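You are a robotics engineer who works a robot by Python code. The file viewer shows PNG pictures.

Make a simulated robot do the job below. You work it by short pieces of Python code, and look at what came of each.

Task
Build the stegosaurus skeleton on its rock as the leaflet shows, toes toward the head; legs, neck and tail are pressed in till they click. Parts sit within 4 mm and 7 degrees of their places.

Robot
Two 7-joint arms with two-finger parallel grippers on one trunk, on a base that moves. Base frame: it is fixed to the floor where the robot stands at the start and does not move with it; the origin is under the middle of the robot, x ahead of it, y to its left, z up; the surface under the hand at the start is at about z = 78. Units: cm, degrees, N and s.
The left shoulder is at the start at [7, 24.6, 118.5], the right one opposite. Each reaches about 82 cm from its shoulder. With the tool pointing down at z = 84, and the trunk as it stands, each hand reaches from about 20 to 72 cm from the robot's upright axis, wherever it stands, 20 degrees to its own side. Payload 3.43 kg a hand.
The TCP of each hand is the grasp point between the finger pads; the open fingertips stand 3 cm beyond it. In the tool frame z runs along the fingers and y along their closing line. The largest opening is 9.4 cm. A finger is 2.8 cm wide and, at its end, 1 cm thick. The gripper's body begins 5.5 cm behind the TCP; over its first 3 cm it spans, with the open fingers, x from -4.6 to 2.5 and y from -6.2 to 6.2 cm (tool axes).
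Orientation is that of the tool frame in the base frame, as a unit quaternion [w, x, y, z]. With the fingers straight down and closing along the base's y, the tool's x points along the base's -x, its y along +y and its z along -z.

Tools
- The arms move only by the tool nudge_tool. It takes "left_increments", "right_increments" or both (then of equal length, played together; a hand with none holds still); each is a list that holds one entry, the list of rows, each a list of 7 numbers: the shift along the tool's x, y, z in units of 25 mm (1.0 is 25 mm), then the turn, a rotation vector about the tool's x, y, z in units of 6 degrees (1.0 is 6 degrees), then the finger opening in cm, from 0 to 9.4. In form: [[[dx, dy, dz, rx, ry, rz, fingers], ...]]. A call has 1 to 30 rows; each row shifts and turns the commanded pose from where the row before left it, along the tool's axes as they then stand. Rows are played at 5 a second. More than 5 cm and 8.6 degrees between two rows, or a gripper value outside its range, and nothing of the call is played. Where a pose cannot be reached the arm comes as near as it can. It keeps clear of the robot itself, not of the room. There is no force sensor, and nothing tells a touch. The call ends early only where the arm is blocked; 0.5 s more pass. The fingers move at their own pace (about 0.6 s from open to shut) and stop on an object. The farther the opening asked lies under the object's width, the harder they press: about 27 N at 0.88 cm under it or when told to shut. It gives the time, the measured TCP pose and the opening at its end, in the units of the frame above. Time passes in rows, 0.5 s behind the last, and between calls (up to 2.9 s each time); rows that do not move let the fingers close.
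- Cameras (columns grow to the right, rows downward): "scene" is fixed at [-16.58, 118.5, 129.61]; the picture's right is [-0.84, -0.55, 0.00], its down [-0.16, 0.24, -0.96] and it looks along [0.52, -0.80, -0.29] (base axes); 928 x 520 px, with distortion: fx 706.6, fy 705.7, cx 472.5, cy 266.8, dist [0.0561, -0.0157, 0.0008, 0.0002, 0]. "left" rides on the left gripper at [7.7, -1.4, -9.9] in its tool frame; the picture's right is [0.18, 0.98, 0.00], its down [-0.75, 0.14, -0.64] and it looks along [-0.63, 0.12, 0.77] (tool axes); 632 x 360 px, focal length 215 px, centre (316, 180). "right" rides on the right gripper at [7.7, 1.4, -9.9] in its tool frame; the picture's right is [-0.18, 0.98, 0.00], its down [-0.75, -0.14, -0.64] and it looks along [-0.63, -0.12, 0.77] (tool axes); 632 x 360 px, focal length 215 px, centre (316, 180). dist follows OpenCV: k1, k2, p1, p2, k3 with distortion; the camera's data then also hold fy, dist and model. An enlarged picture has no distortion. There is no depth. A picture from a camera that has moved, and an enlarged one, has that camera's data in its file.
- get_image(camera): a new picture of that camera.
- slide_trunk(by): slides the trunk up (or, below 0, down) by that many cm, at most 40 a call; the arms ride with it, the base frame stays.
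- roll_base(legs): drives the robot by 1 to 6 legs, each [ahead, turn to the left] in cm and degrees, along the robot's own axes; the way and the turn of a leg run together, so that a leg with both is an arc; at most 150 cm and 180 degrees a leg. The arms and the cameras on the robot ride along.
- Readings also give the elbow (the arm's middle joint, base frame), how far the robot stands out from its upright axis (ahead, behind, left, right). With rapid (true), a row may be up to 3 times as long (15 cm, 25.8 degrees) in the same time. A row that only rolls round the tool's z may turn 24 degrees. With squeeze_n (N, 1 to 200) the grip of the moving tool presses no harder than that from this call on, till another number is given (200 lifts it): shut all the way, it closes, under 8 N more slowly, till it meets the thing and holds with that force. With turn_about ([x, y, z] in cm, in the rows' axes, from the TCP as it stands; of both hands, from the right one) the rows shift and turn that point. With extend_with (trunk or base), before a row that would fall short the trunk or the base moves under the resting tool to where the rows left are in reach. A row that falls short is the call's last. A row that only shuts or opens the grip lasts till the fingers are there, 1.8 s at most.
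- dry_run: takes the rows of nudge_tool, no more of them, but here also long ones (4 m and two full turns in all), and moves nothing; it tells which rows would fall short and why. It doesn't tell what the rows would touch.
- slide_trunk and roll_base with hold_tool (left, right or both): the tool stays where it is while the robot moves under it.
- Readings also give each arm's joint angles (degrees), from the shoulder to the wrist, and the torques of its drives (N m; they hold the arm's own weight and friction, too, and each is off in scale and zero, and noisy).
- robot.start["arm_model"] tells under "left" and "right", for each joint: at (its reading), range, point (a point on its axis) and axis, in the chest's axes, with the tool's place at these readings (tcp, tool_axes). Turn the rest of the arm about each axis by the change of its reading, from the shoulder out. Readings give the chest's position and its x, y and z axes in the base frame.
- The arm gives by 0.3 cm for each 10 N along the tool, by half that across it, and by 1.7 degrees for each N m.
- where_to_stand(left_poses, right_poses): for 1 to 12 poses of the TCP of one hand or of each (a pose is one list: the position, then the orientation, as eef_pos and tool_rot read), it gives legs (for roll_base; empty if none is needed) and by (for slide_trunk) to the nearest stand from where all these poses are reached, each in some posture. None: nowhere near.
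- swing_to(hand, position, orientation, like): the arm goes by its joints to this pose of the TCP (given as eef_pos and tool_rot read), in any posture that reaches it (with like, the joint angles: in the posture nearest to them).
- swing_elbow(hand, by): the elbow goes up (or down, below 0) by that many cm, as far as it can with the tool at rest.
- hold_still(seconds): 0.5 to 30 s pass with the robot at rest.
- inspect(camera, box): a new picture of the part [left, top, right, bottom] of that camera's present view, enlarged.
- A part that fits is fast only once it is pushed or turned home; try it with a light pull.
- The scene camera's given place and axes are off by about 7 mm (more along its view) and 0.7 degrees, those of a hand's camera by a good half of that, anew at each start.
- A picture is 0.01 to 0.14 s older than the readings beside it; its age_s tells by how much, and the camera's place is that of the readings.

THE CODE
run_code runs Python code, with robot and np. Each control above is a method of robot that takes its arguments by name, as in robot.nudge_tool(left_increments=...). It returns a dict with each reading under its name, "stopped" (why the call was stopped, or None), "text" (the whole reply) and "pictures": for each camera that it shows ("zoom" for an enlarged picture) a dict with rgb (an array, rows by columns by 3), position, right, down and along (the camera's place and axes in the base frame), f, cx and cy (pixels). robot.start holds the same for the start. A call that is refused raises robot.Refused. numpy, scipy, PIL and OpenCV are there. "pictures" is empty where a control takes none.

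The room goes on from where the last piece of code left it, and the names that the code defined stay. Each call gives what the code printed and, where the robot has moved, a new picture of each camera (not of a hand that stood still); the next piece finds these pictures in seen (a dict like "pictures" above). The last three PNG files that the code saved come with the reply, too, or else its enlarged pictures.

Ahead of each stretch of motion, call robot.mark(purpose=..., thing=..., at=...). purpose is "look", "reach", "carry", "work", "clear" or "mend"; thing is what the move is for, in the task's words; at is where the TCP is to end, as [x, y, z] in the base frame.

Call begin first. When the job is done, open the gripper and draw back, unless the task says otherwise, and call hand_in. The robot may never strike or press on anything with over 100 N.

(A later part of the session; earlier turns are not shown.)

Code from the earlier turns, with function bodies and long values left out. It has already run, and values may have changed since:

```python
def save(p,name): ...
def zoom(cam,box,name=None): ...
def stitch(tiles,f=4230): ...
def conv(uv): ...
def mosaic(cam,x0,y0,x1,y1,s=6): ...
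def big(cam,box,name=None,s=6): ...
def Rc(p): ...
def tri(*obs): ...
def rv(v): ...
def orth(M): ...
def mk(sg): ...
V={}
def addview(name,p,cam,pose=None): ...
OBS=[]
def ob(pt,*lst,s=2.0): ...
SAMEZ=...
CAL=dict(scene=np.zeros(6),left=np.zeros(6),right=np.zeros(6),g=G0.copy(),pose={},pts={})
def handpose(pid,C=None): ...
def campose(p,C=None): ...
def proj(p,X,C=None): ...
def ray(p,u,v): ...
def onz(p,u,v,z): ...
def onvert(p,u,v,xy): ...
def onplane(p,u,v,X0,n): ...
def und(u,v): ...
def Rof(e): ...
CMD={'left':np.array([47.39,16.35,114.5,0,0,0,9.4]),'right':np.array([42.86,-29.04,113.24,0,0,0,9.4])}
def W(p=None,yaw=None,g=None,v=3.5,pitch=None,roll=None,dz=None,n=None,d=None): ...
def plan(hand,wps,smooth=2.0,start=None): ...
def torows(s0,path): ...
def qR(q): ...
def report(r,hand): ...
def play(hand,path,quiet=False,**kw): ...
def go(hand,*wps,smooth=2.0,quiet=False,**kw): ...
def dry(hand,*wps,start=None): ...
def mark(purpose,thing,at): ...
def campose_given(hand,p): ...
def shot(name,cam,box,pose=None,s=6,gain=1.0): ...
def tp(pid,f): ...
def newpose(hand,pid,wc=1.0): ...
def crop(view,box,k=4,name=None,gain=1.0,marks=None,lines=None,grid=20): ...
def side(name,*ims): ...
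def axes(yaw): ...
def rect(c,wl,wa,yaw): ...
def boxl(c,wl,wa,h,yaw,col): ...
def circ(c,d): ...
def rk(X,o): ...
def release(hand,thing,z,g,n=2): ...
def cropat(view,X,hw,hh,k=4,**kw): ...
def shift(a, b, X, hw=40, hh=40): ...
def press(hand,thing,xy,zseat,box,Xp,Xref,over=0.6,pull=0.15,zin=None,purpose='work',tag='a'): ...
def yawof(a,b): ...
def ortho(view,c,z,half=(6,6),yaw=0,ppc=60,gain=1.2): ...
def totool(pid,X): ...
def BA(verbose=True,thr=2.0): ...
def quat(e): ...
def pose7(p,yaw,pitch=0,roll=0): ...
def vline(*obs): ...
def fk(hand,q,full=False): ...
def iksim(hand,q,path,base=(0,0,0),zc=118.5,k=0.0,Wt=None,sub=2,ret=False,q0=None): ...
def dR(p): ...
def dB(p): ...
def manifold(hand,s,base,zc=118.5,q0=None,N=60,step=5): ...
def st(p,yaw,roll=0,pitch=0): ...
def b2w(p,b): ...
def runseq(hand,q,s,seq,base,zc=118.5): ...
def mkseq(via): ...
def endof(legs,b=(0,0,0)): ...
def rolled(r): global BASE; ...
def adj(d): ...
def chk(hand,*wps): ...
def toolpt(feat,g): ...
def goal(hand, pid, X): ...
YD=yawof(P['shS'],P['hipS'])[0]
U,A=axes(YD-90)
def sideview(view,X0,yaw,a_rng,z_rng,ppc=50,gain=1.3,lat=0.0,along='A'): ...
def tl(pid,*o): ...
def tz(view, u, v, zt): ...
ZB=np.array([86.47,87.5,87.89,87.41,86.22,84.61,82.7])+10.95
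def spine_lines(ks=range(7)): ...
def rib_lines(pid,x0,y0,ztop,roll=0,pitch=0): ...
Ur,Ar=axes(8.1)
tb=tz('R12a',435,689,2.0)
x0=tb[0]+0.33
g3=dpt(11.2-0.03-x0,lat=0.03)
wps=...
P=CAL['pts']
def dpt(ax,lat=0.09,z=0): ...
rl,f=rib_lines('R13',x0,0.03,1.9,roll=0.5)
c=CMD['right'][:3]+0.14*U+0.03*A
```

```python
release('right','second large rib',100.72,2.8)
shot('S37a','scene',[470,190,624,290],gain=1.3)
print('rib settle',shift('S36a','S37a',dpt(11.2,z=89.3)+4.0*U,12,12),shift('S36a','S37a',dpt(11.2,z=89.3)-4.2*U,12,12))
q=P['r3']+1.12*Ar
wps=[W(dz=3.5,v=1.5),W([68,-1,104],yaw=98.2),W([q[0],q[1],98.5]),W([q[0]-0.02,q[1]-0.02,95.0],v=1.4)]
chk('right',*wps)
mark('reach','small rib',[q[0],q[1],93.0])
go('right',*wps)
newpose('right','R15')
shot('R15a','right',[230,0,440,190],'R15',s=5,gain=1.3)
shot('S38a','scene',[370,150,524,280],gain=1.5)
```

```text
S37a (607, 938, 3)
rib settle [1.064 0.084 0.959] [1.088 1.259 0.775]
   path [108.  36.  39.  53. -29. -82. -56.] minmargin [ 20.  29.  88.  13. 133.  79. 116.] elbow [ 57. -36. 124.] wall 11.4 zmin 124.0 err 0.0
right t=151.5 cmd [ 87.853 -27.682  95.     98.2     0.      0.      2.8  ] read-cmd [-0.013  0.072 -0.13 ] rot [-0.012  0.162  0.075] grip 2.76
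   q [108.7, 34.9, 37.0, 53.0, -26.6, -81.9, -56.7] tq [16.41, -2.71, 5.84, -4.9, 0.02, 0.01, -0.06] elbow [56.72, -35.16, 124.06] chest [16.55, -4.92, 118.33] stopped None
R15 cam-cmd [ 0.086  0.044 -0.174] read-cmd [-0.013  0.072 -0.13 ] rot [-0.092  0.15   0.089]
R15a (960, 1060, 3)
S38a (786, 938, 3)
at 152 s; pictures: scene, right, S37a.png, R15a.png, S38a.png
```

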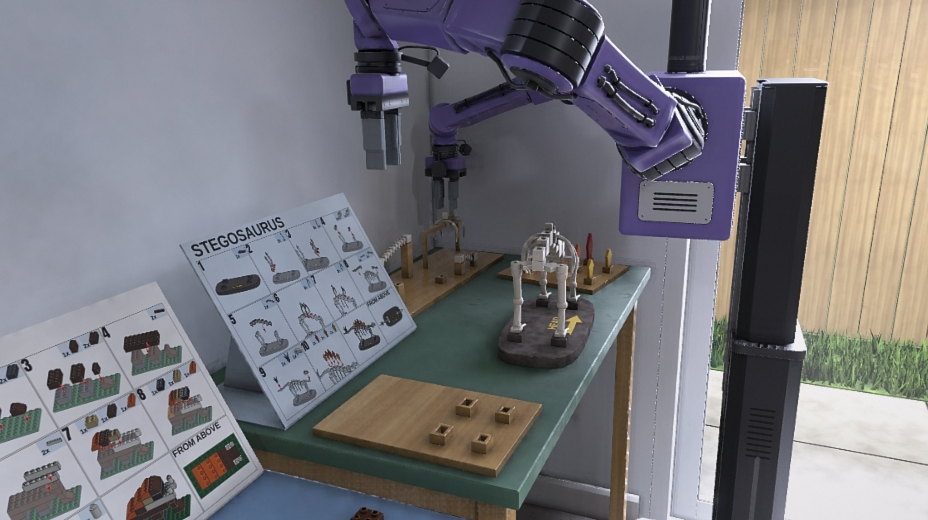

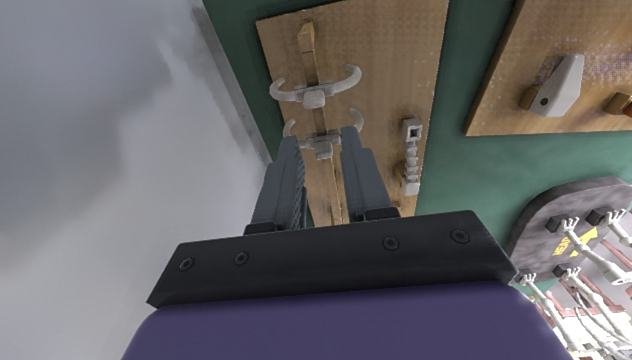

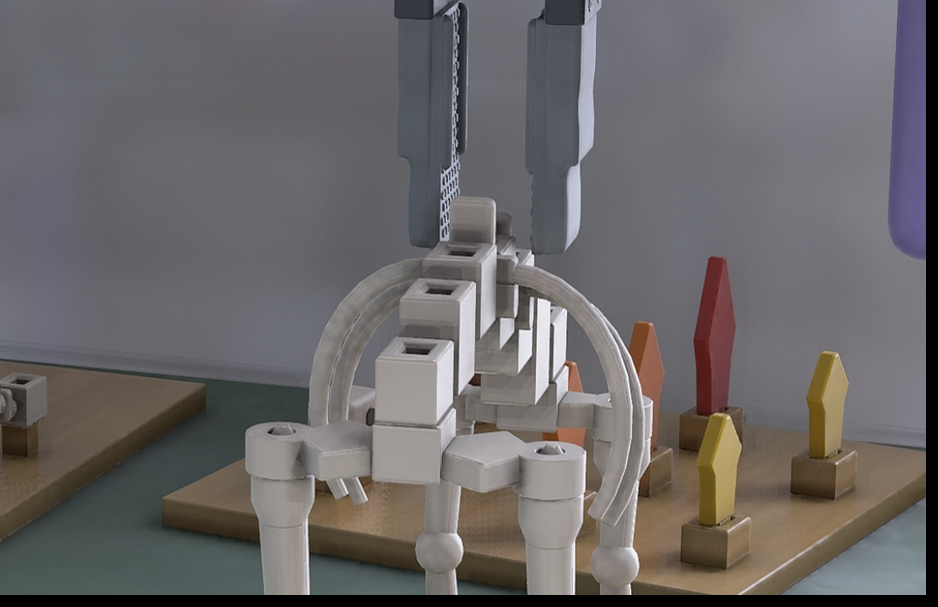

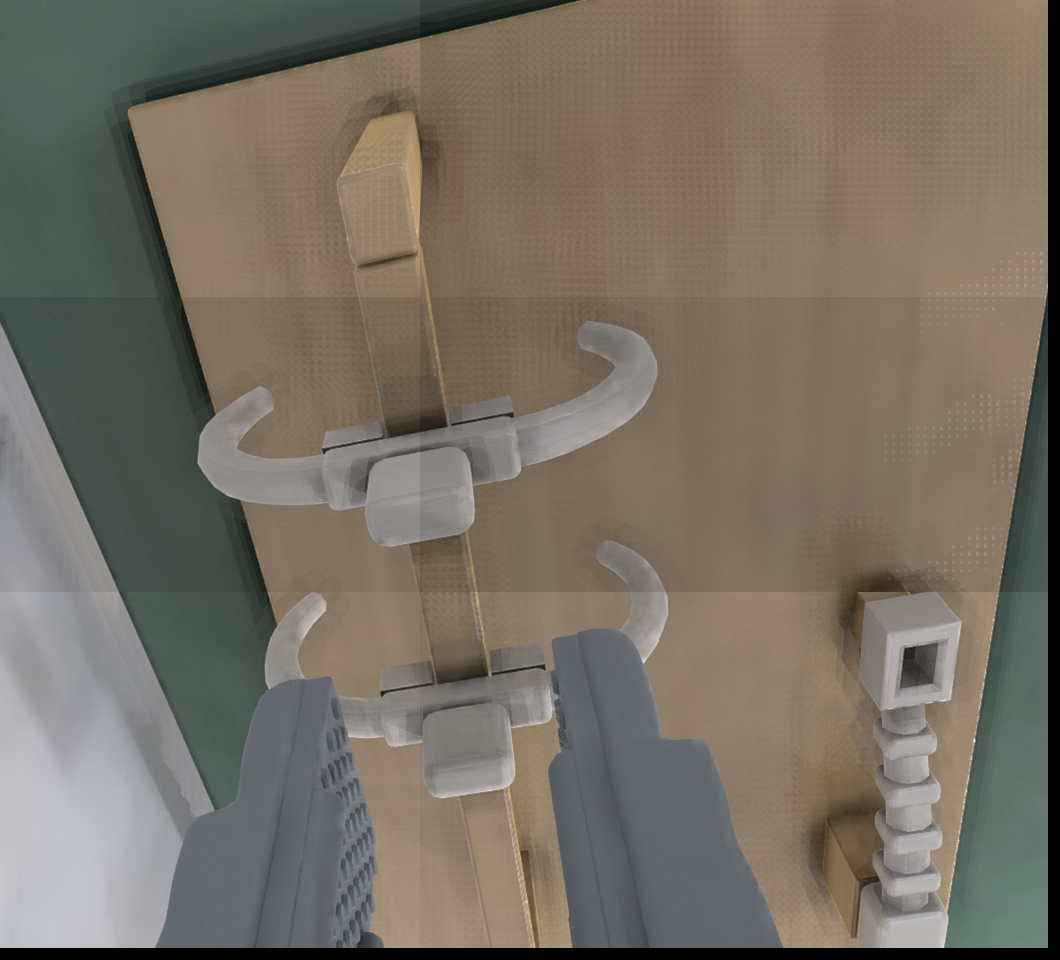

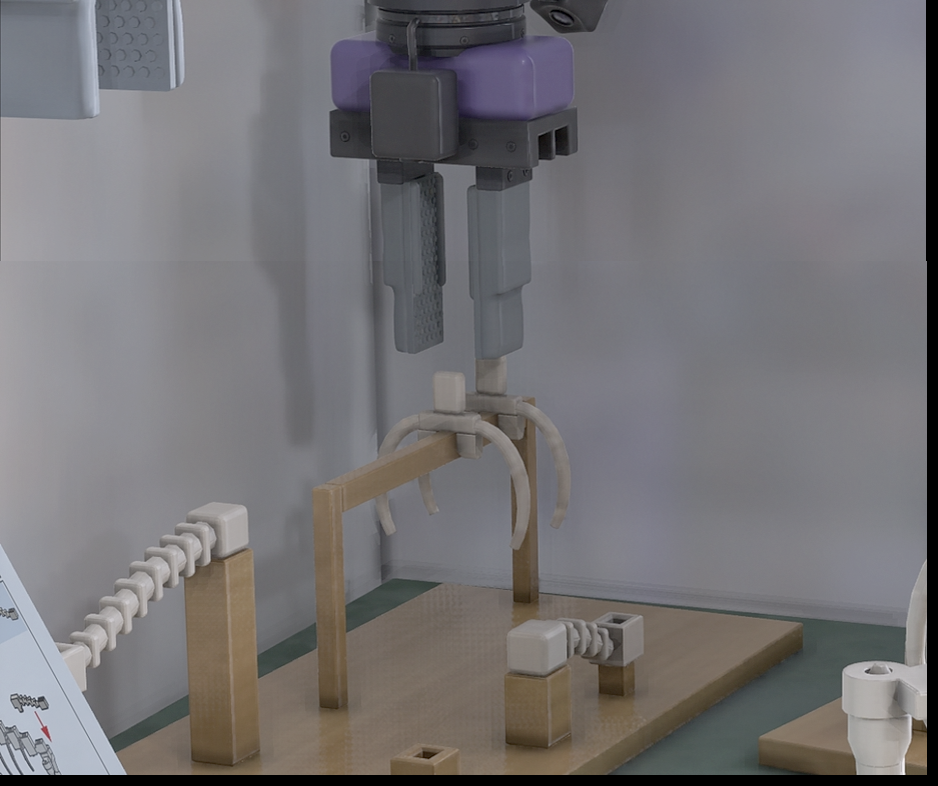

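```python
ob('r3',('R15a',471,773));ob('r4',('R15a',421,516));ob('neckS',('R15a',920,666))
for f,uv in zip(['b1','b3','b4'],[(345,136),(473,144),(511,146)]): ob('T:R15:'+f,('S38a',*uv))
OBS[:]=[o for o in OBS if not (o[0]=='S_far' and o[1]=='neckS')];ob('neckS',('S38a',618,620))
BA(verbose=False);P=CAL['pts']
print(totool('R15',P['r3']),P['r3'],P['r4'],handpose('R15')[0]-CMD['right'][:3])
q=P['r3']+1.14*Ar
gp=goal('right','R15',[q[0],q[1],92.95]);print(gp)
go('right',W([gp[0],gp[1],94.4],v=0.6),W(gp,v=0.7),smooth=1,quiet=True)
go('right',W(g=0,n=1),smooth=0)
newpose('right','R16')
shot('R16a','right',[250,60,400,190],'R16',s=6,gain=1.4)
```

```text
[-1.075  0.042  3.935] [ 87.703 -26.564  90.987] [ 88.275 -30.497  90.996] [ 0.057  0.066 -0.077]
[ 87.807 -27.759  93.027]
right t=153.4 cmd [ 87.807 -27.759  93.027  98.2     0.      0.      0.   ] read-cmd [ 0.133  0.149 -0.117] rot [-0.012  0.162  0.075] grip 1.31
   q [106.4, 34.5, 36.8, 52.2, -27.1, -79.6, -57.9] tq [16.83, -2.15, 5.02, -4.89, -0.01, -0.06, -0.02] elbow [57.29, -34.96, 123.34] chest [16.55, -4.92, 118.33] stopped None
R16 cam-cmd [ 0.106 -0.024 -0.023] read-cmd [ 0.133  0.149 -0.117] rot [0.011 0.148 0.08 ]
R16a (790, 910, 3)
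at 153 s; pictures: scene, right, R16a.png
```

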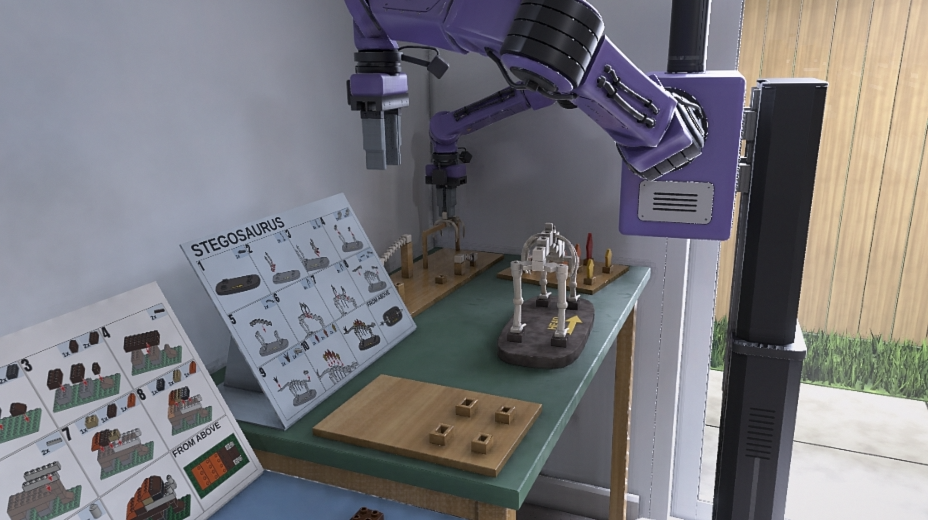

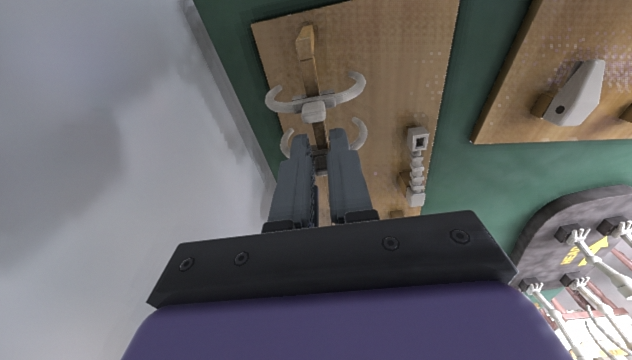

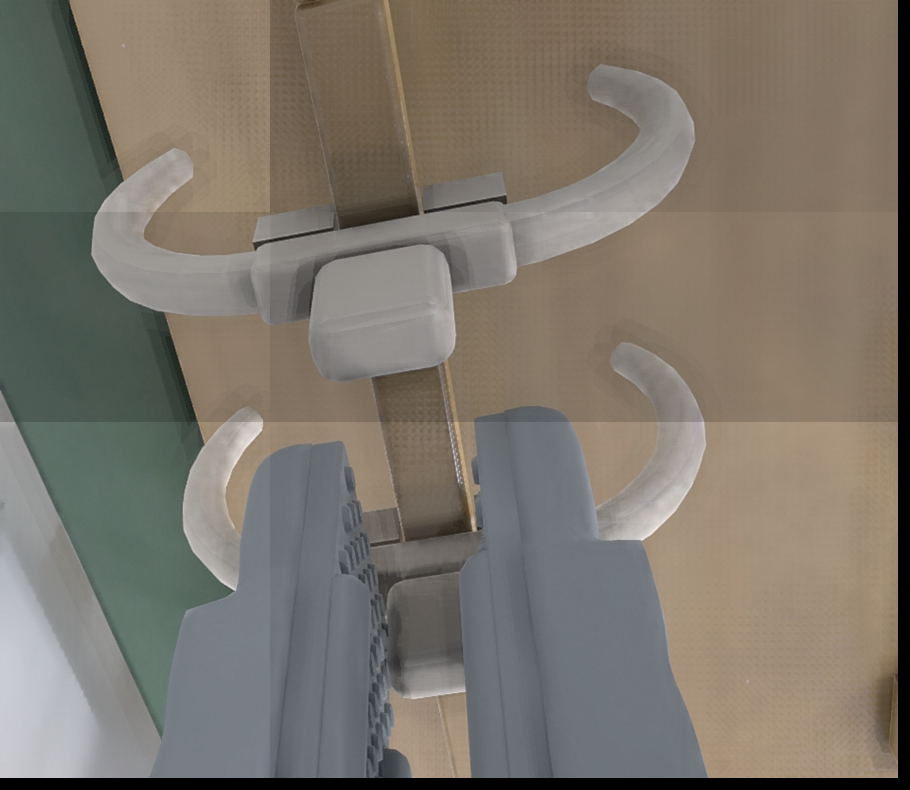

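```python
tb=tz('R16a',435,695,2.0);print(tb,tz('R16a',621,357,9.4),tz('R16a',254,420,9.4))
x0=tb[0]+0.33
g4=dpt(14.4-x0,lat=0.12)
wps=[W(dz=2,v=1.0),W(dz=7,v=2.8),W([69,-3,107],yaw=YD),W([51,-1.3,109]),W([g4[0],g4[1],109],v=3),W([g4[0],g4[1],103.3],v=2)]
chk('right',*wps)
mark('carry','small rib',[g4[0],g4[1],99.2])
go('right',*wps)
newpose('right','R17')
shot('R17a','right',[250,20,400,190],'R17',s=6,gain=1.3)
shot('S39a','scene',[470,160,624,290],gain=1.3)
```

```text
[-1.536 -0.204  2.   ] [-1.252  2.962  9.4  ] [-1.239 -2.967  9.4  ]
   path [156.  12.  54. 136. -24. -54.   2.] minmargin [ 11.  35.  90.   8. 137.  75. 114.] elbow [ 44. -27. 144.] wall 11.6 zmin 123.0 err 0.0
right t=159.2 cmd [ 43.438  -1.617 103.3   105.959   0.      0.      0.   ] read-cmd [ 0.062 -0.023  0.12 ] rot [ 0.116  0.344 -0.02 ] grip 1.31
   q [150.9, 15.7, 56.5, 135.8, -29.3, -57.3, 8.3] tq [7.58, 2.38, 3.95, -4.19, -0.03, 0.02, -0.05] elbow [45.74, -28.4, 142.71] chest [16.49, -5.11, 118.45] stopped None
R17 cam-cmd [ 0.218 -0.194  0.028] read-cmd [ 0.062 -0.023  0.12 ] rot [0.064 0.388 0.018]
R17a (1030, 910, 3)
S39a (786, 938, 3)
at 159 s; pictures: scene, right, R17a.png, S39a.png
```

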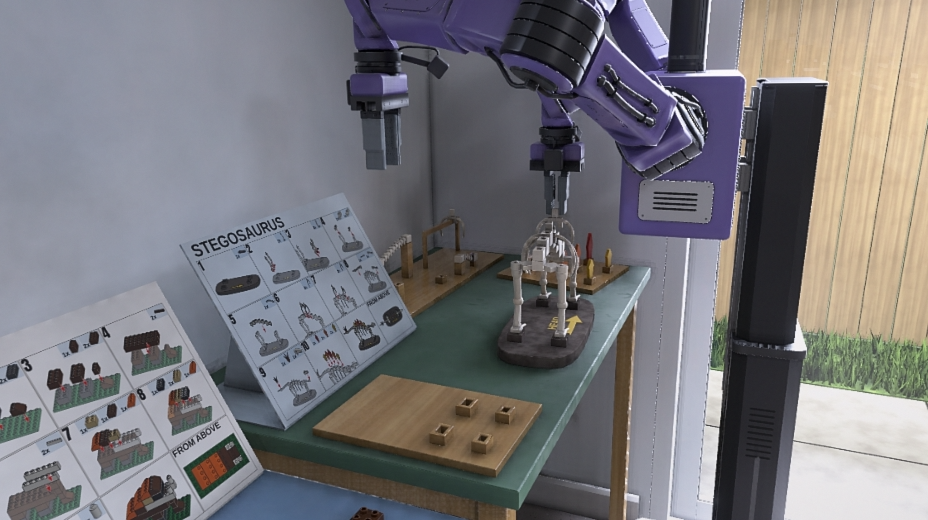

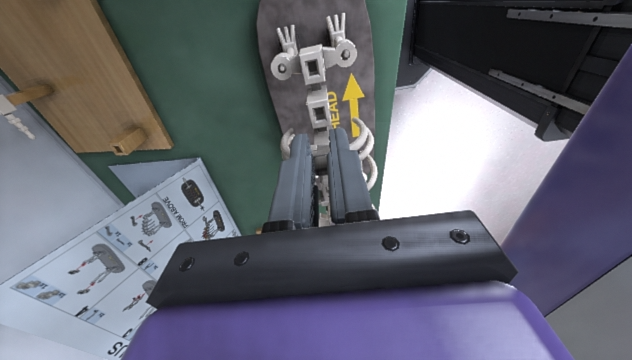

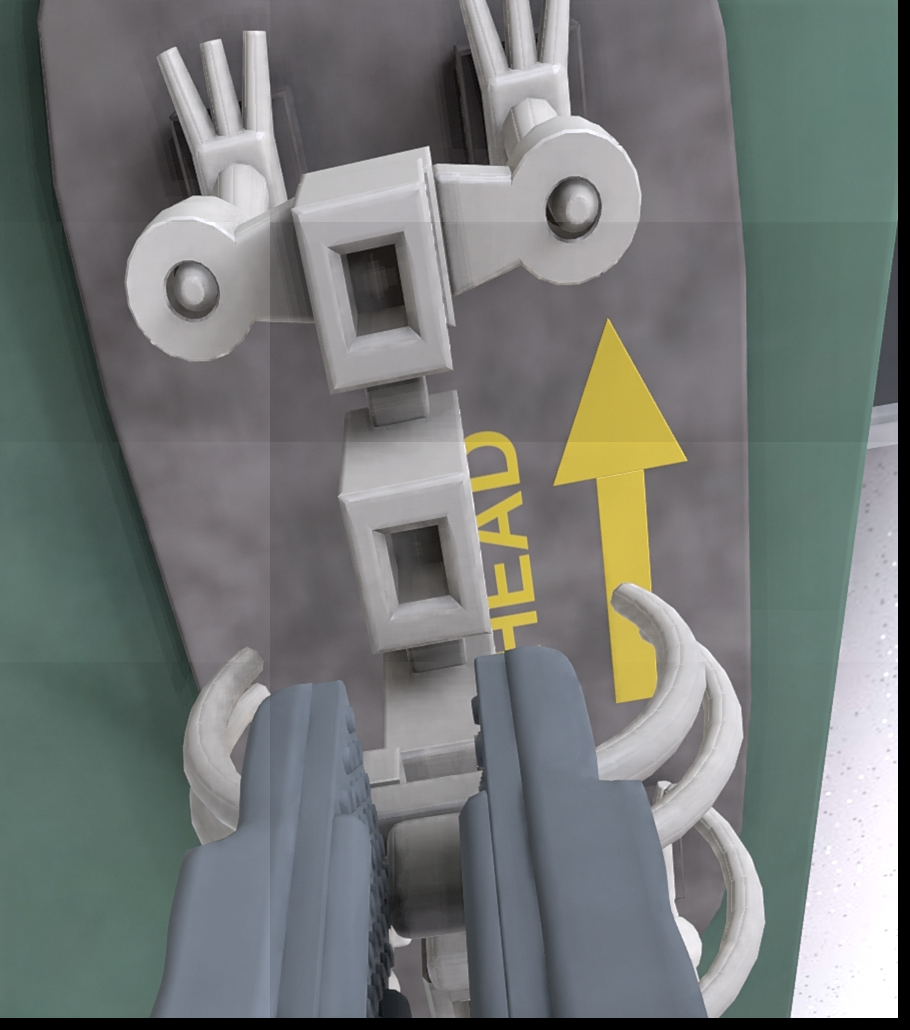

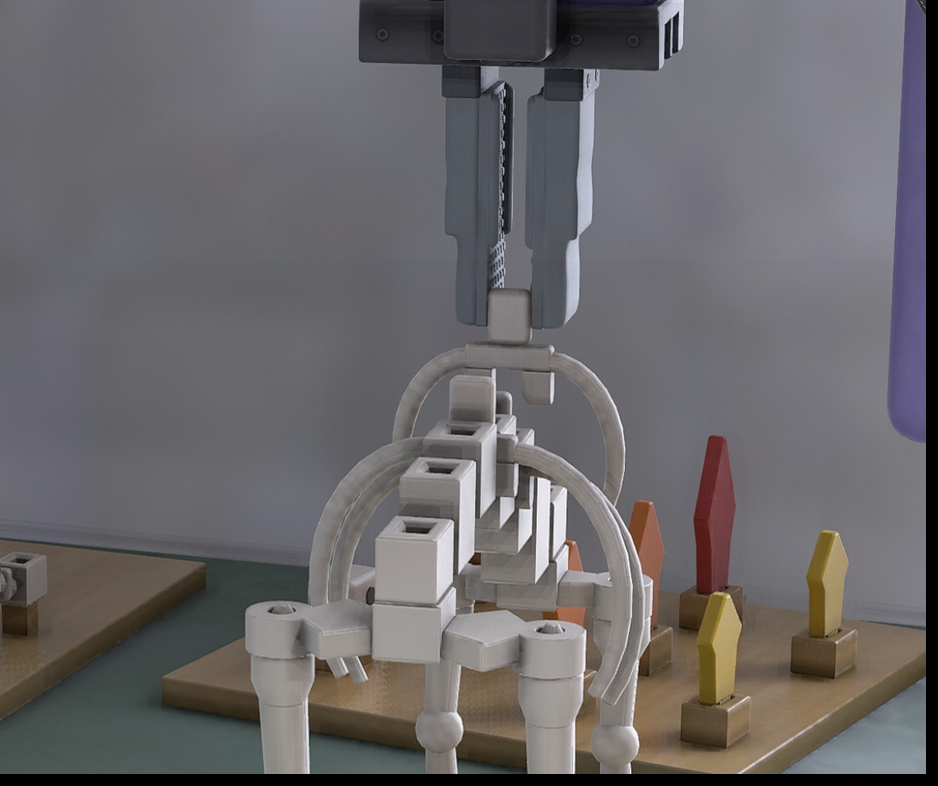

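```python
for n,uv in dict(aT=(608,318),aL=(554,486),aR=(687,460),aB1=(617,703),pFF=(191,293),pFN=(578,209),d5=(420,566)).items(): ob(n,('R17a',*uv))
for f,uv in zip(['b1','b2','b3','b4'],[(382,34),(438,36),(576,39),(633,41)]): ob('T:R17:'+f,('S39a',*uv))
BA(verbose=False);P=CAL['pts']
P['dF']=onz(V['R17a'],374,289,ZB[6])
for n in ['d2','d3','d4','d5','dF']: print(n,rk(P[n],P['hipS']))
print(handpose('R17')[0]-CMD['right'][:3])
rl,f=rib_lines('R17',x0,0.02,1.95,roll=0.2)
print('cheek centre',rk(f(0,0,3.55),dpt(14.4)))
side('a',crop('R17a',[290,130,560,950],1,lines=spine_lines()+rl,gain=1.2),crop('R17a',[290,450,560,950],2,lines=spine_lines()+rl,gain=1.2),crop('S39a',[430,270,590,500],4,lines=spine_lines()+rl,gain=1.2))
```

```text
out ('L11b', 'pFF', 366, 424, 2.0) [0.677 4.098]
d2 [0.086 6.433 3.307]
d3 [0.085 9.623 2.864]
d4 [ 0.102 12.833  1.472]
d5 [ 0.098 16.024 -0.198]
dF [ 0.105 19.349 -1.844]
[ 0.06  -0.044  0.078]
cheek centre [ 0.03   0.043 97.882]
at 159 s; pictures: a.png
```

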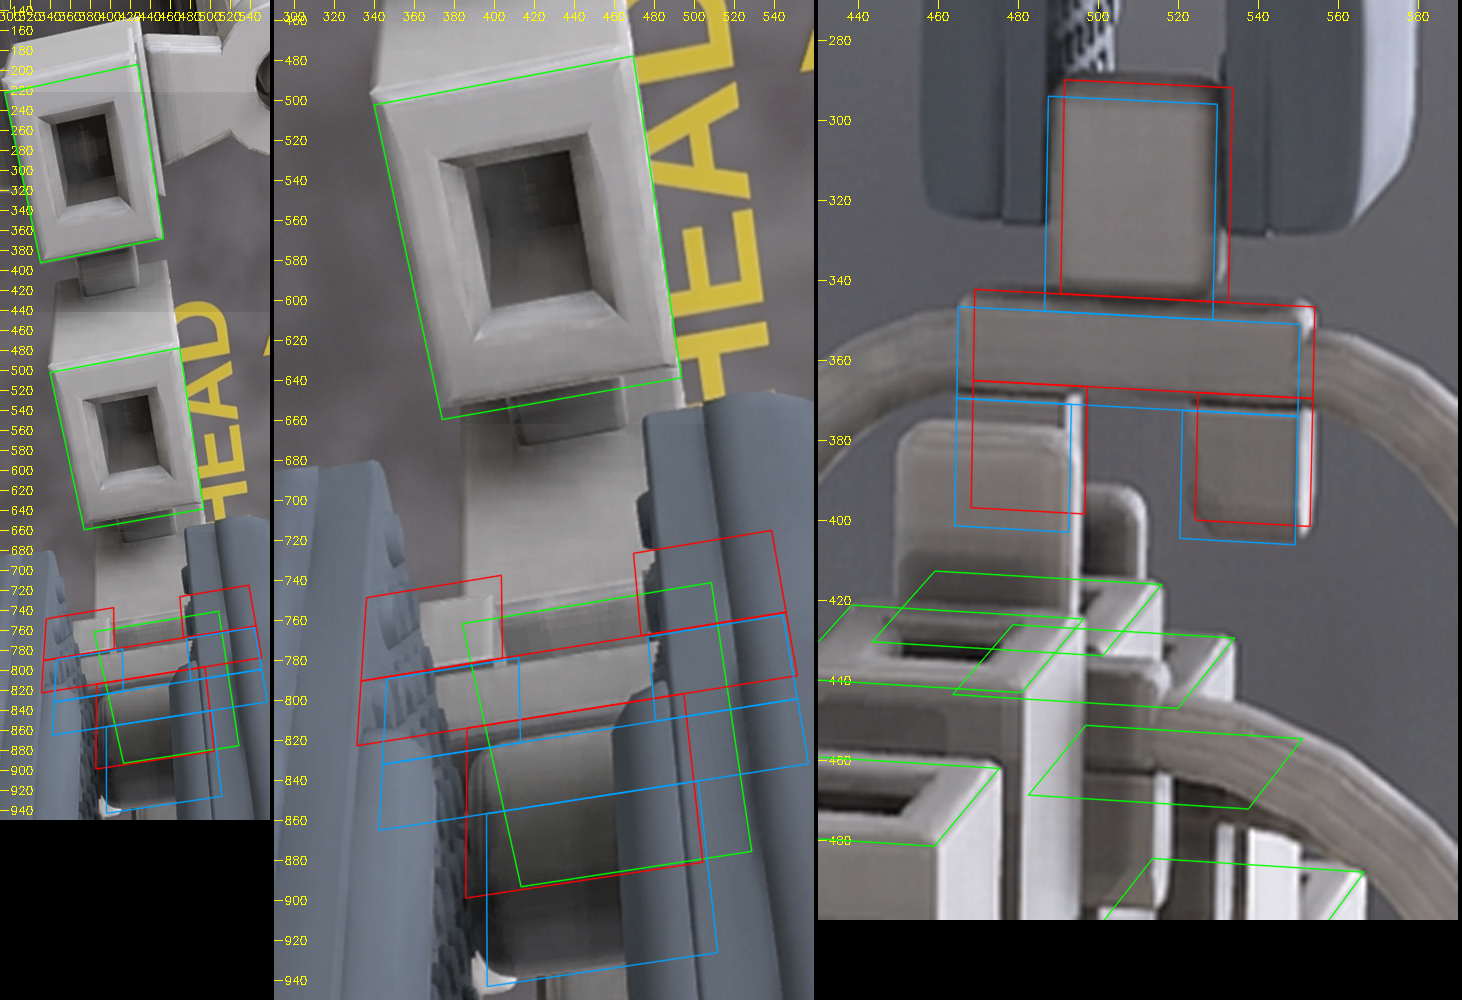

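```python
c=CMD['right'][:3]+0.0*U+0.06*A
go('right',W([c[0],c[1],102.7],n=1.2),W([c[0],c[1],99.15],v=0.6),smooth=1)
newpose('right','R18')
shot('R18a','right',[250,60,400,190],'R18',s=6,gain=1.3)
shot('S40a','scene',[470,190,624,290],gain=1.3)
```

```text
right t=161.4 cmd [ 43.455  -1.675  99.15  105.959   0.      0.      0.   ] read-cmd [0.055 0.135 0.06 ] rot [0.115 0.343 0.049] grip 1.31
   q [147.2, 10.3, 52.7, 136.4, -38.1, -48.7, 9.9] tq [8.21, 2.55, 3.56, -3.5, -0.01, -0.05, -0.09] elbow [46.87, -25.43, 141.76] chest [16.48, -5.1, 118.45] stopped None
R18 cam-cmd [ 0.066 -0.079  0.033] read-cmd [0.055 0.135 0.06 ] rot [0.05  0.354 0.008]
R18a (790, 910, 3)
S40a (607, 938, 3)
at 161 s; pictures: scene, right, R18a.png, S40a.png
```

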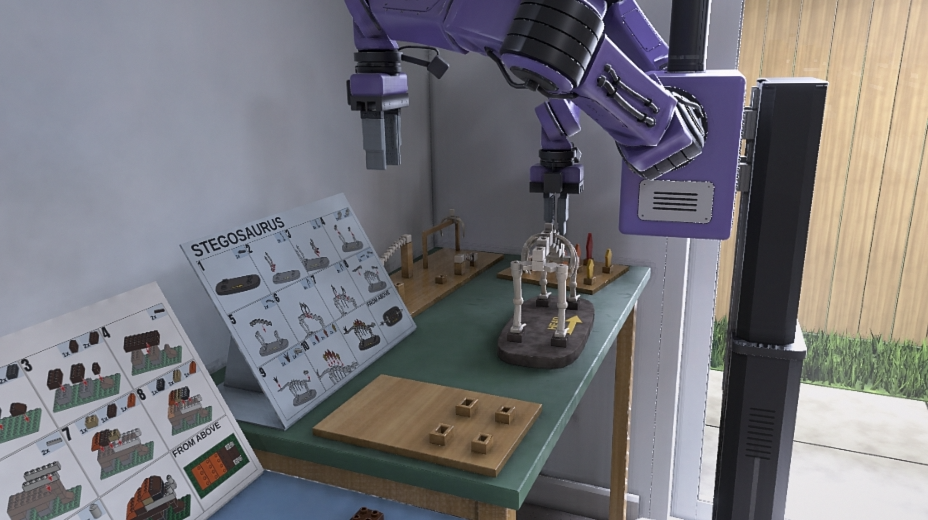

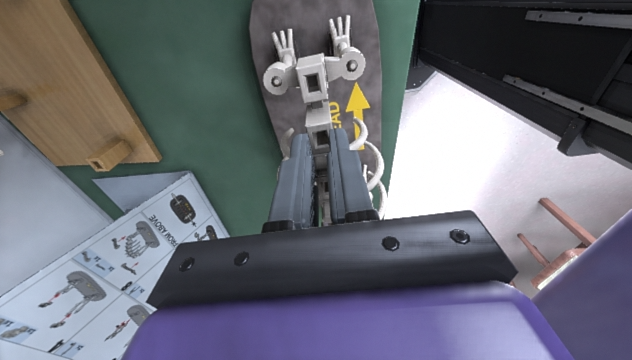

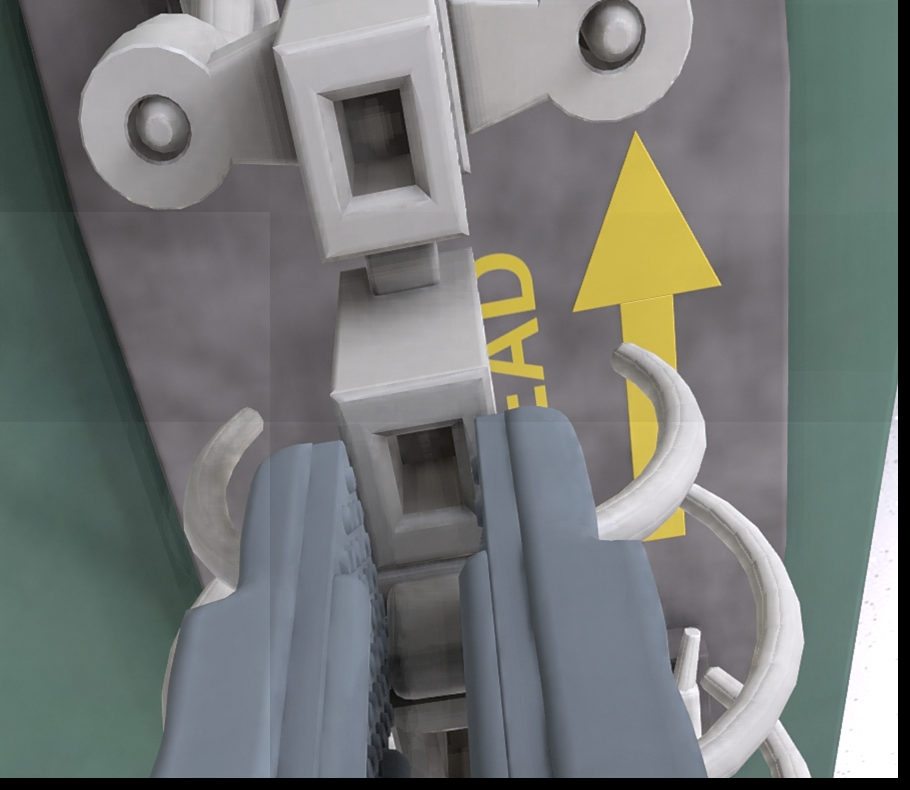

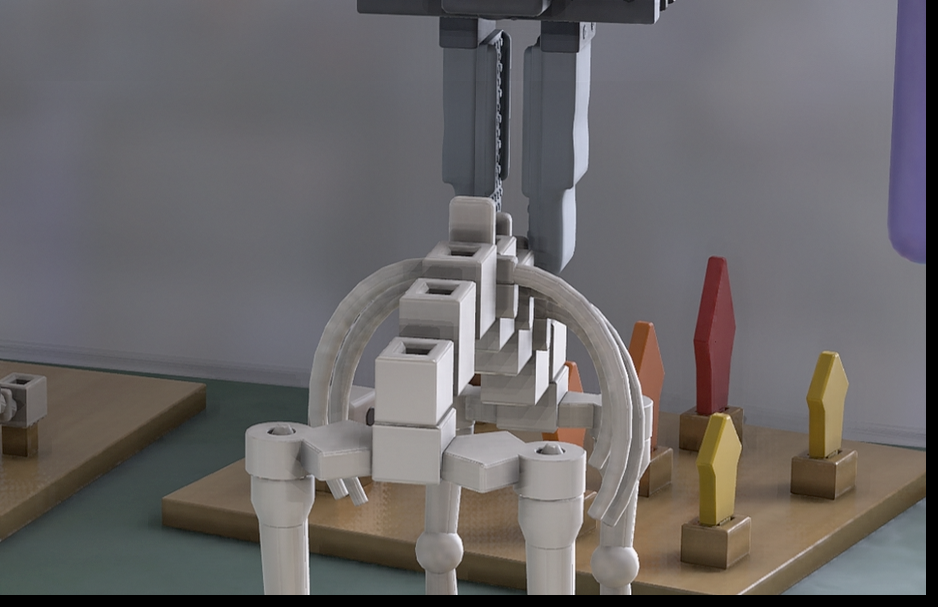

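```python
release('right','small rib',99.1,2.8)
shot('S41a','scene',[470,190,624,290],gain=1.3)
print('rib settle',shift('S40a','S41a',dpt(14.4,z=89.9)-3.1*U,12,12))
newpose('right','R19');shot('R19a','right',[250,60,400,220],'R19',s=6,gain=1.3)
q=P['r4']-0.52*Ar
wps=[W(dz=4,v=1.5),W([68,-2,104],yaw=98.2,pitch=10),W([q[0],q[1]+0.8,98.5]),W([q[0]-0.06,q[1]-0.06,95.0],v=1.4)]
chk('right',*wps)
mark('reach','second small rib',[q[0],q[1],93.0])
go('right',*wps)
newpose('right','R20')
shot('R20a','right',[230,0,440,190],'R20',s=5,gain=1.3)
shot('S42a','scene',[370,140,524,270],gain=1.5)
```

```text
S41a (607, 938, 3)
rib settle [0.146 2.367 0.949]
R19 cam-cmd [ 0.066 -0.071  0.062] read-cmd [0.055 0.145 0.08 ] rot [0.046 0.354 0.008]
R19a (970, 910, 3)
   path [110.  34.  35.  54. -35. -83. -52.] minmargin [ 20.  33.  92.   8. 127.  78. 120.] elbow [ 57. -35. 125.] wall 12.8 zmin 125.0 err 0.0
right t=167.6 cmd [ 88.141 -30.04   95.     98.2    10.      0.      2.8  ] read-cmd [ 0.109  0.16  -0.06 ] rot [-0.264  0.211  0.002] grip 2.79
   q [108.6, 33.8, 35.9, 53.8, -35.7, -83.0, -51.6] tq [16.49, -2.5, 5.41, -5.04, -0.11, -0.13, -0.1] elbow [57.35, -34.76, 124.52] chest [16.53, -5.12, 118.84] stopped None
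R20 cam-cmd [ 0.045 -0.036 -0.19 ] read-cmd [ 0.109  0.16  -0.06 ] rot [-0.235  0.229  0.029]
R20a (960, 1060, 3)
S42a (786, 938, 3)
at 168 s; pictures: scene, right, R19a.png, R20a.png, S42a.png
```

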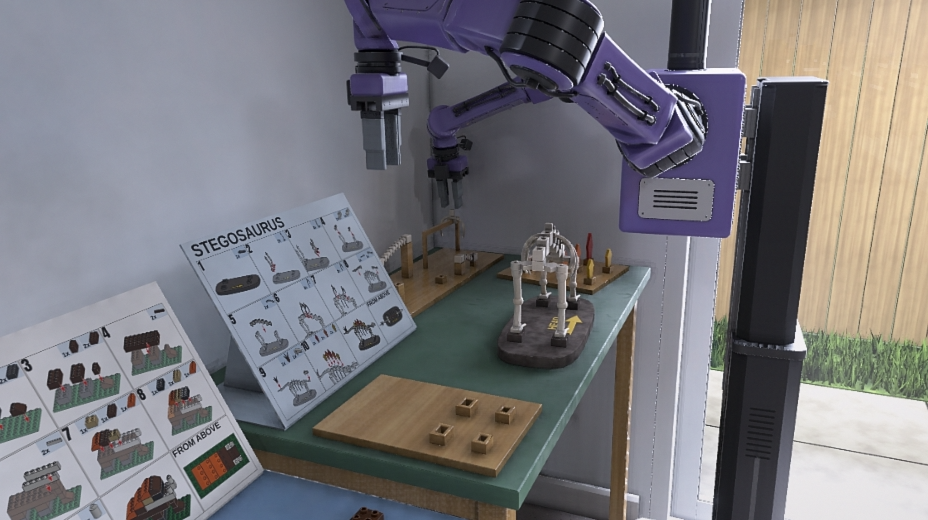

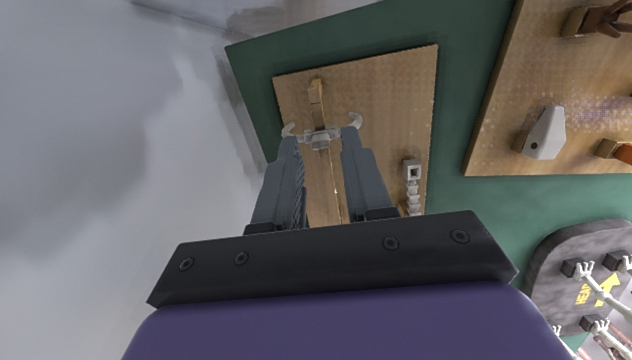

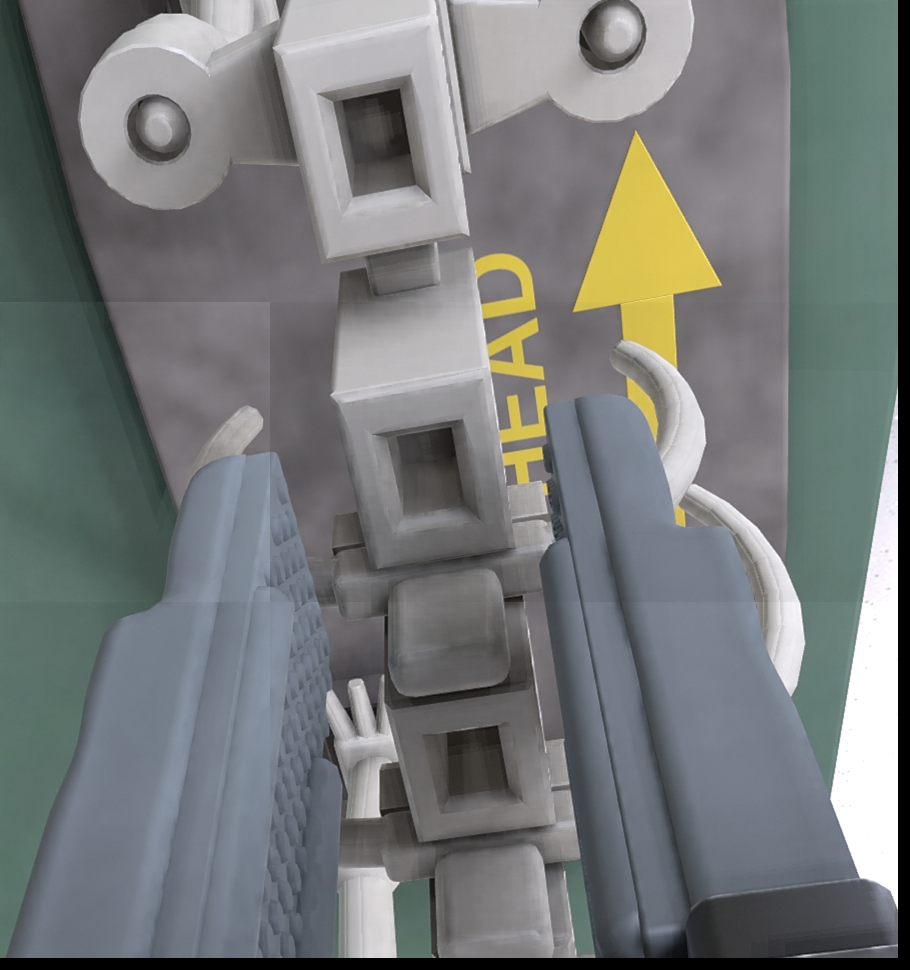

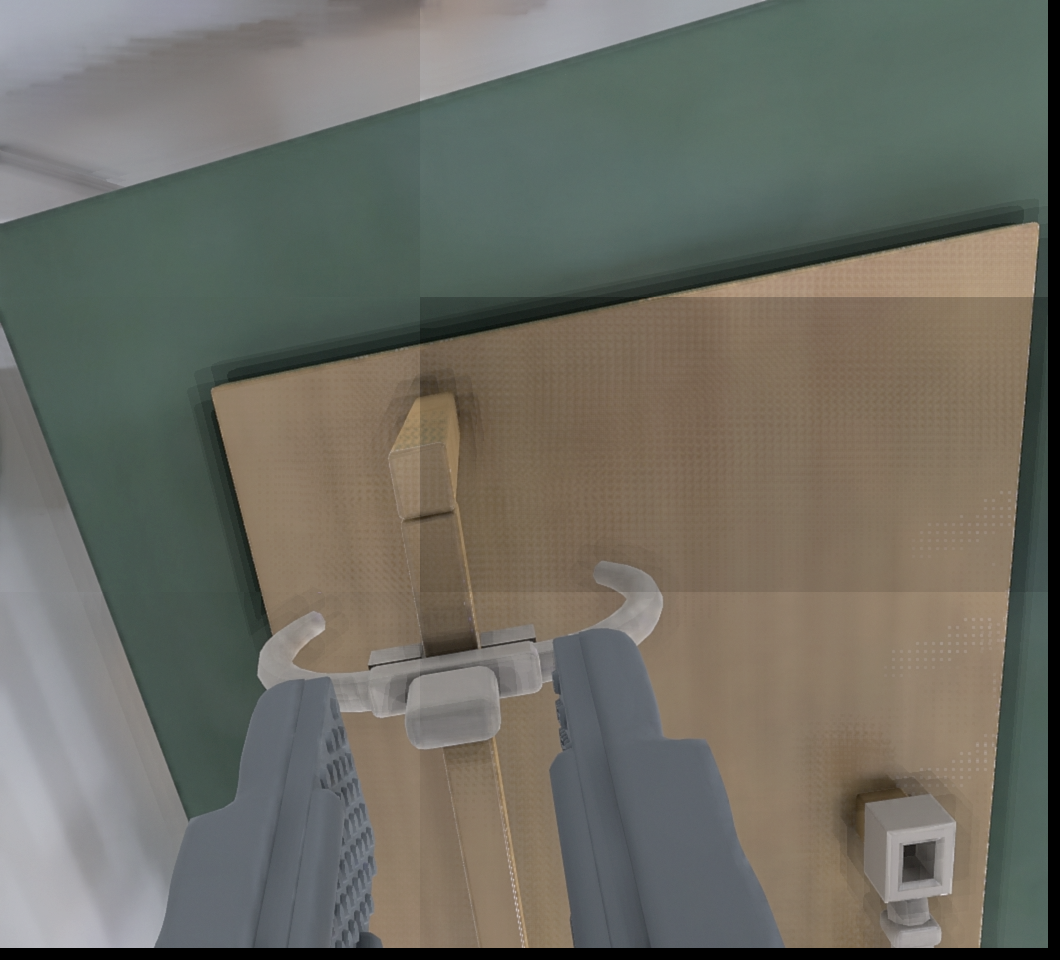

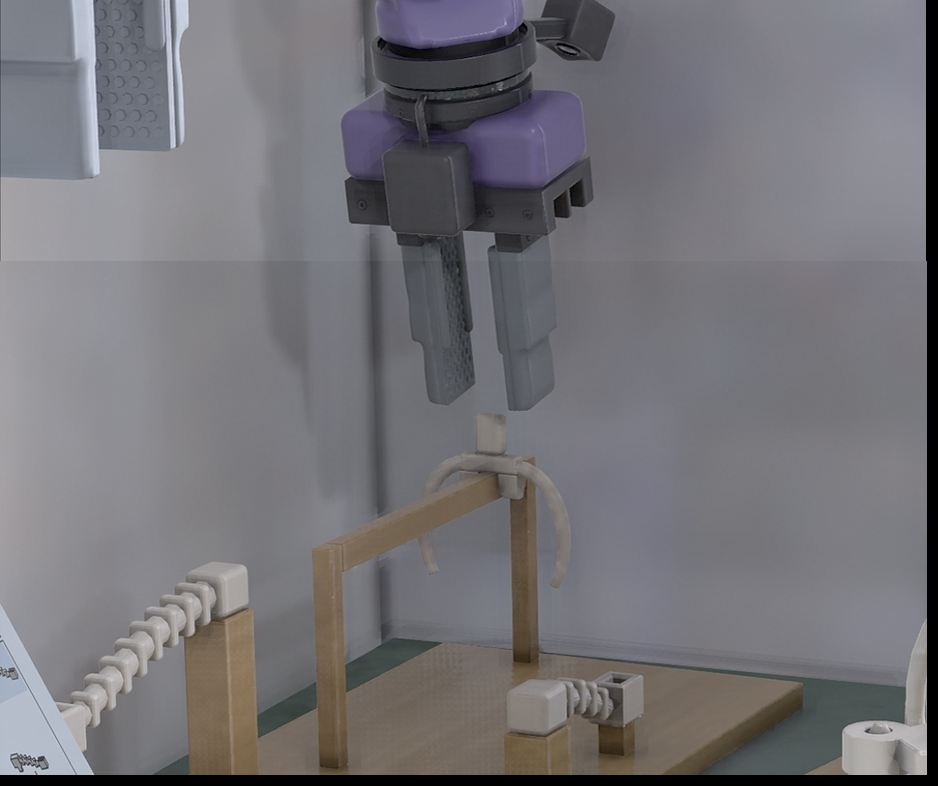

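```python
shot('R20b','right',[500,0,632,180],'R20',s=6,gain=1.3)
ob('r4',('R20a',454,721),('S42a',491,415));ob('neckS',('R20a',920,862));ob('T3a',('R20a',1038,224));ob('T3c',('R20a',212,391),('R15a',129,109));SAMEZ[0].append('T3c')
for f,uv in zip(['b1','b3','b4'],[(361,204),(489,212),(528,214)]): ob('T:R20:'+f,('S42a',*uv))
BA(verbose=False);P=CAL['pts']
print(P['r4'],handpose('R20')[0]-CMD['right'][:3])
q=P['r4']-0.52*Ar
gp=goal('right','R20',[q[0],q[1],92.9]);print(gp)
go('right',W([gp[0],gp[1],94.4],v=0.6),W(gp,v=0.7),smooth=1,quiet=True)
go('right',W(g=0,n=1),smooth=0)
newpose('right','R21')
shot('R21a','right',[250,60,400,190],'R21',s=6,gain=1.4)
```

```text
R20b (1090, 802, 3)
  out ('L11b', 'pFF', 366, 424, 2.0) [0.695 4.117]
[ 88.281 -30.507  91.006] [ 0.028  0.053 -0.086]
[ 88.18  -30.045  92.986]
right t=169.6 cmd [ 88.18  -30.045  92.986  98.2    10.      0.      0.   ] read-cmd [ 0.18   0.085 -0.106] rot [-0.264  0.211  0.002] grip 1.28
   q [105.8, 33.0, 35.8, 52.1, -36.0, -80.8, -52.8] tq [16.75, -2.29, 4.61, -5.13, -0.22, -0.1, -0.14] elbow [57.36, -34.47, 123.55] chest [16.54, -5.12, 118.84] stopped None
R21 cam-cmd [ 0.032 -0.097 -0.154] read-cmd [ 0.18   0.085 -0.106] rot [-0.223  0.223  0.006]
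R21a (790, 910, 3)
at 170 s; pictures: scene, right, R20b.png, R21a.png
```

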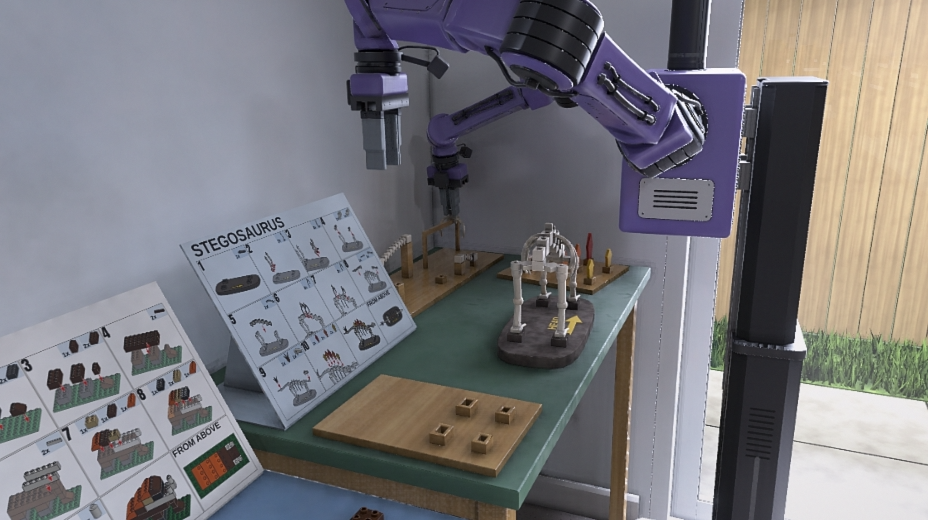

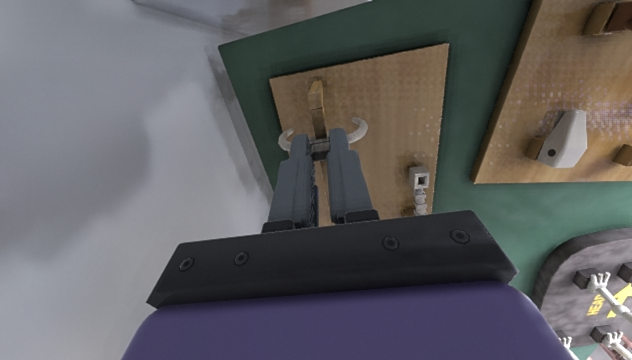

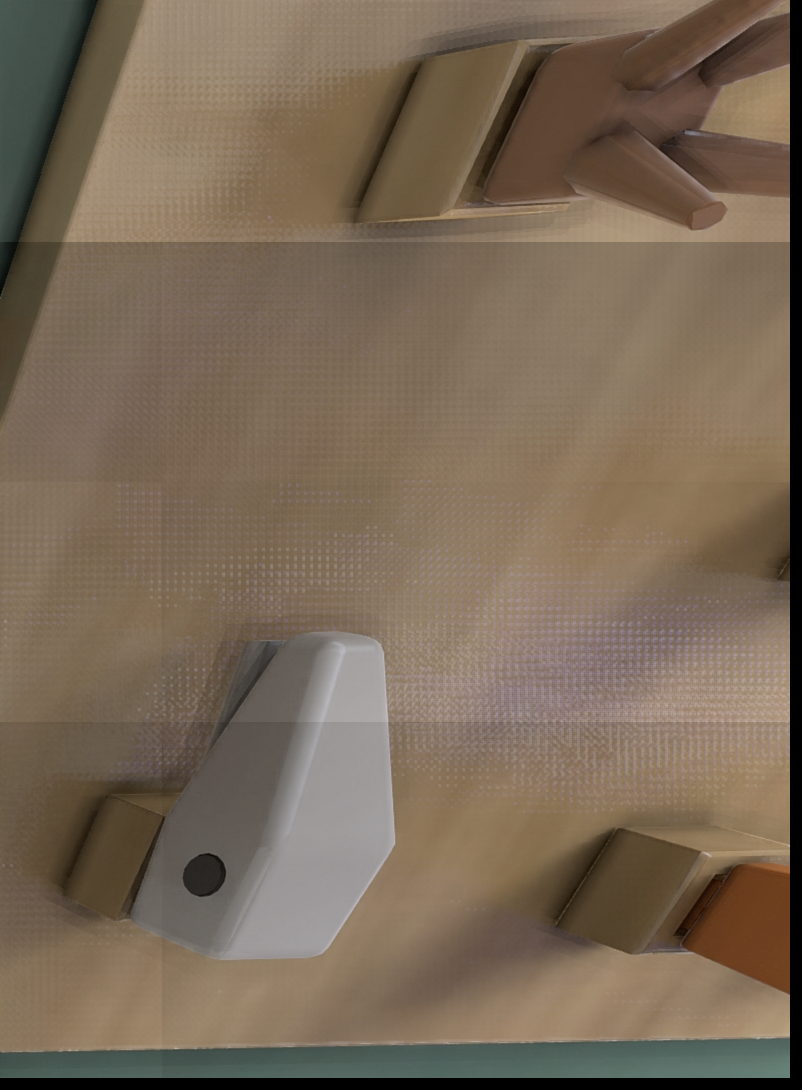

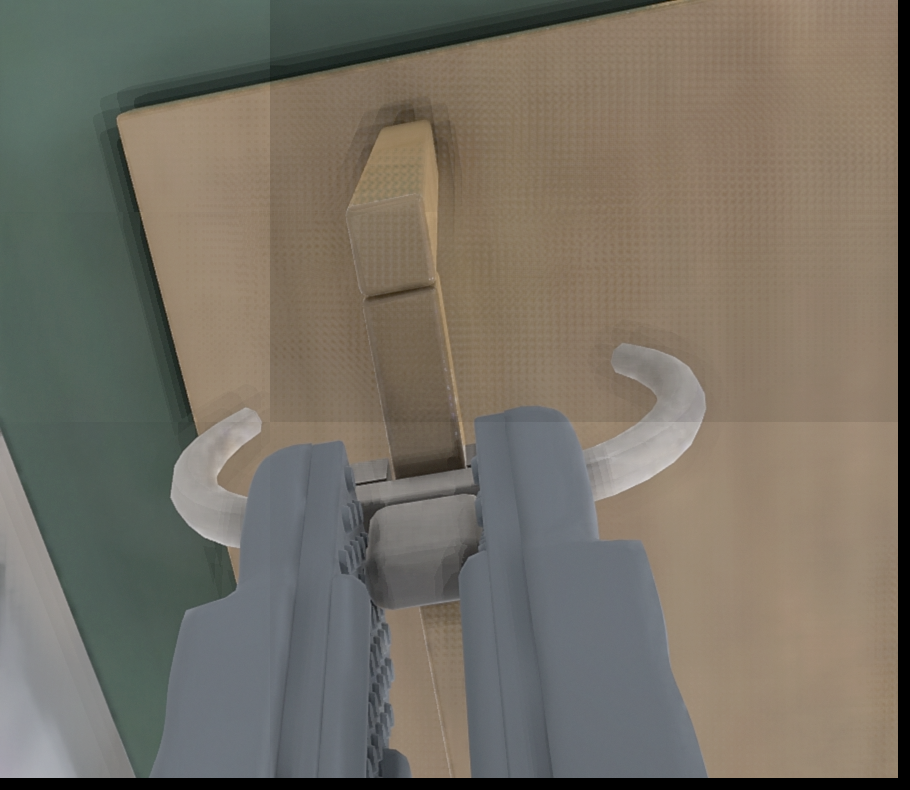

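```python
g1=dpt(4.8-0.52,lat=0.11)
wps=[W(dz=2,v=1.0),W(dz=7,v=2.8),W([69,0,107.5],yaw=YD),W([49,10.5,110.5]),W([g1[0],g1[1],110.5],v=3),W([g1[0],g1[1],104.9],v=2)]
chk('right',*wps)
mark('carry','second small rib',[g1[0],g1[1],102])
go('right',*wps)
newpose('right','R22')
shot('R22a','right',[250,20,400,190],'R22',s=6,gain=1.3)
shot('S43a','scene',[470,160,624,290],gain=1.3)
```

```text
path [150. -11.  66. 109. -11. -73.  13.] minmargin [ 18.  12.  79.  35. 128.  74. 120.] elbow [ 42. -15. 142.] wall 12.4 zmin 124.0 err 0.0
right t=176.0 cmd [ 40.315   9.27  104.9   105.959  10.      0.      0.   ] read-cmd [0.005 0.12  0.13 ] rot [-0.19   0.223 -0.068] grip 1.28
   q [150.4, -10.7, 65.5, 109.3, -10.0, -73.1, 12.8] tq [7.01, 8.04, 3.47, -5.16, -0.08, -0.16, -0.06] elbow [41.92, -15.59, 142.26] chest [16.39, -4.96, 118.51] stopped None
R22 cam-cmd [-0.012 -0.015  0.024] read-cmd [0.005 0.12  0.13 ] rot [-0.193  0.209 -0.02 ]
R22a (1030, 910, 3)
S43a (786, 938, 3)
at 176 s; pictures: scene, right, R22a.png, S43a.png
```

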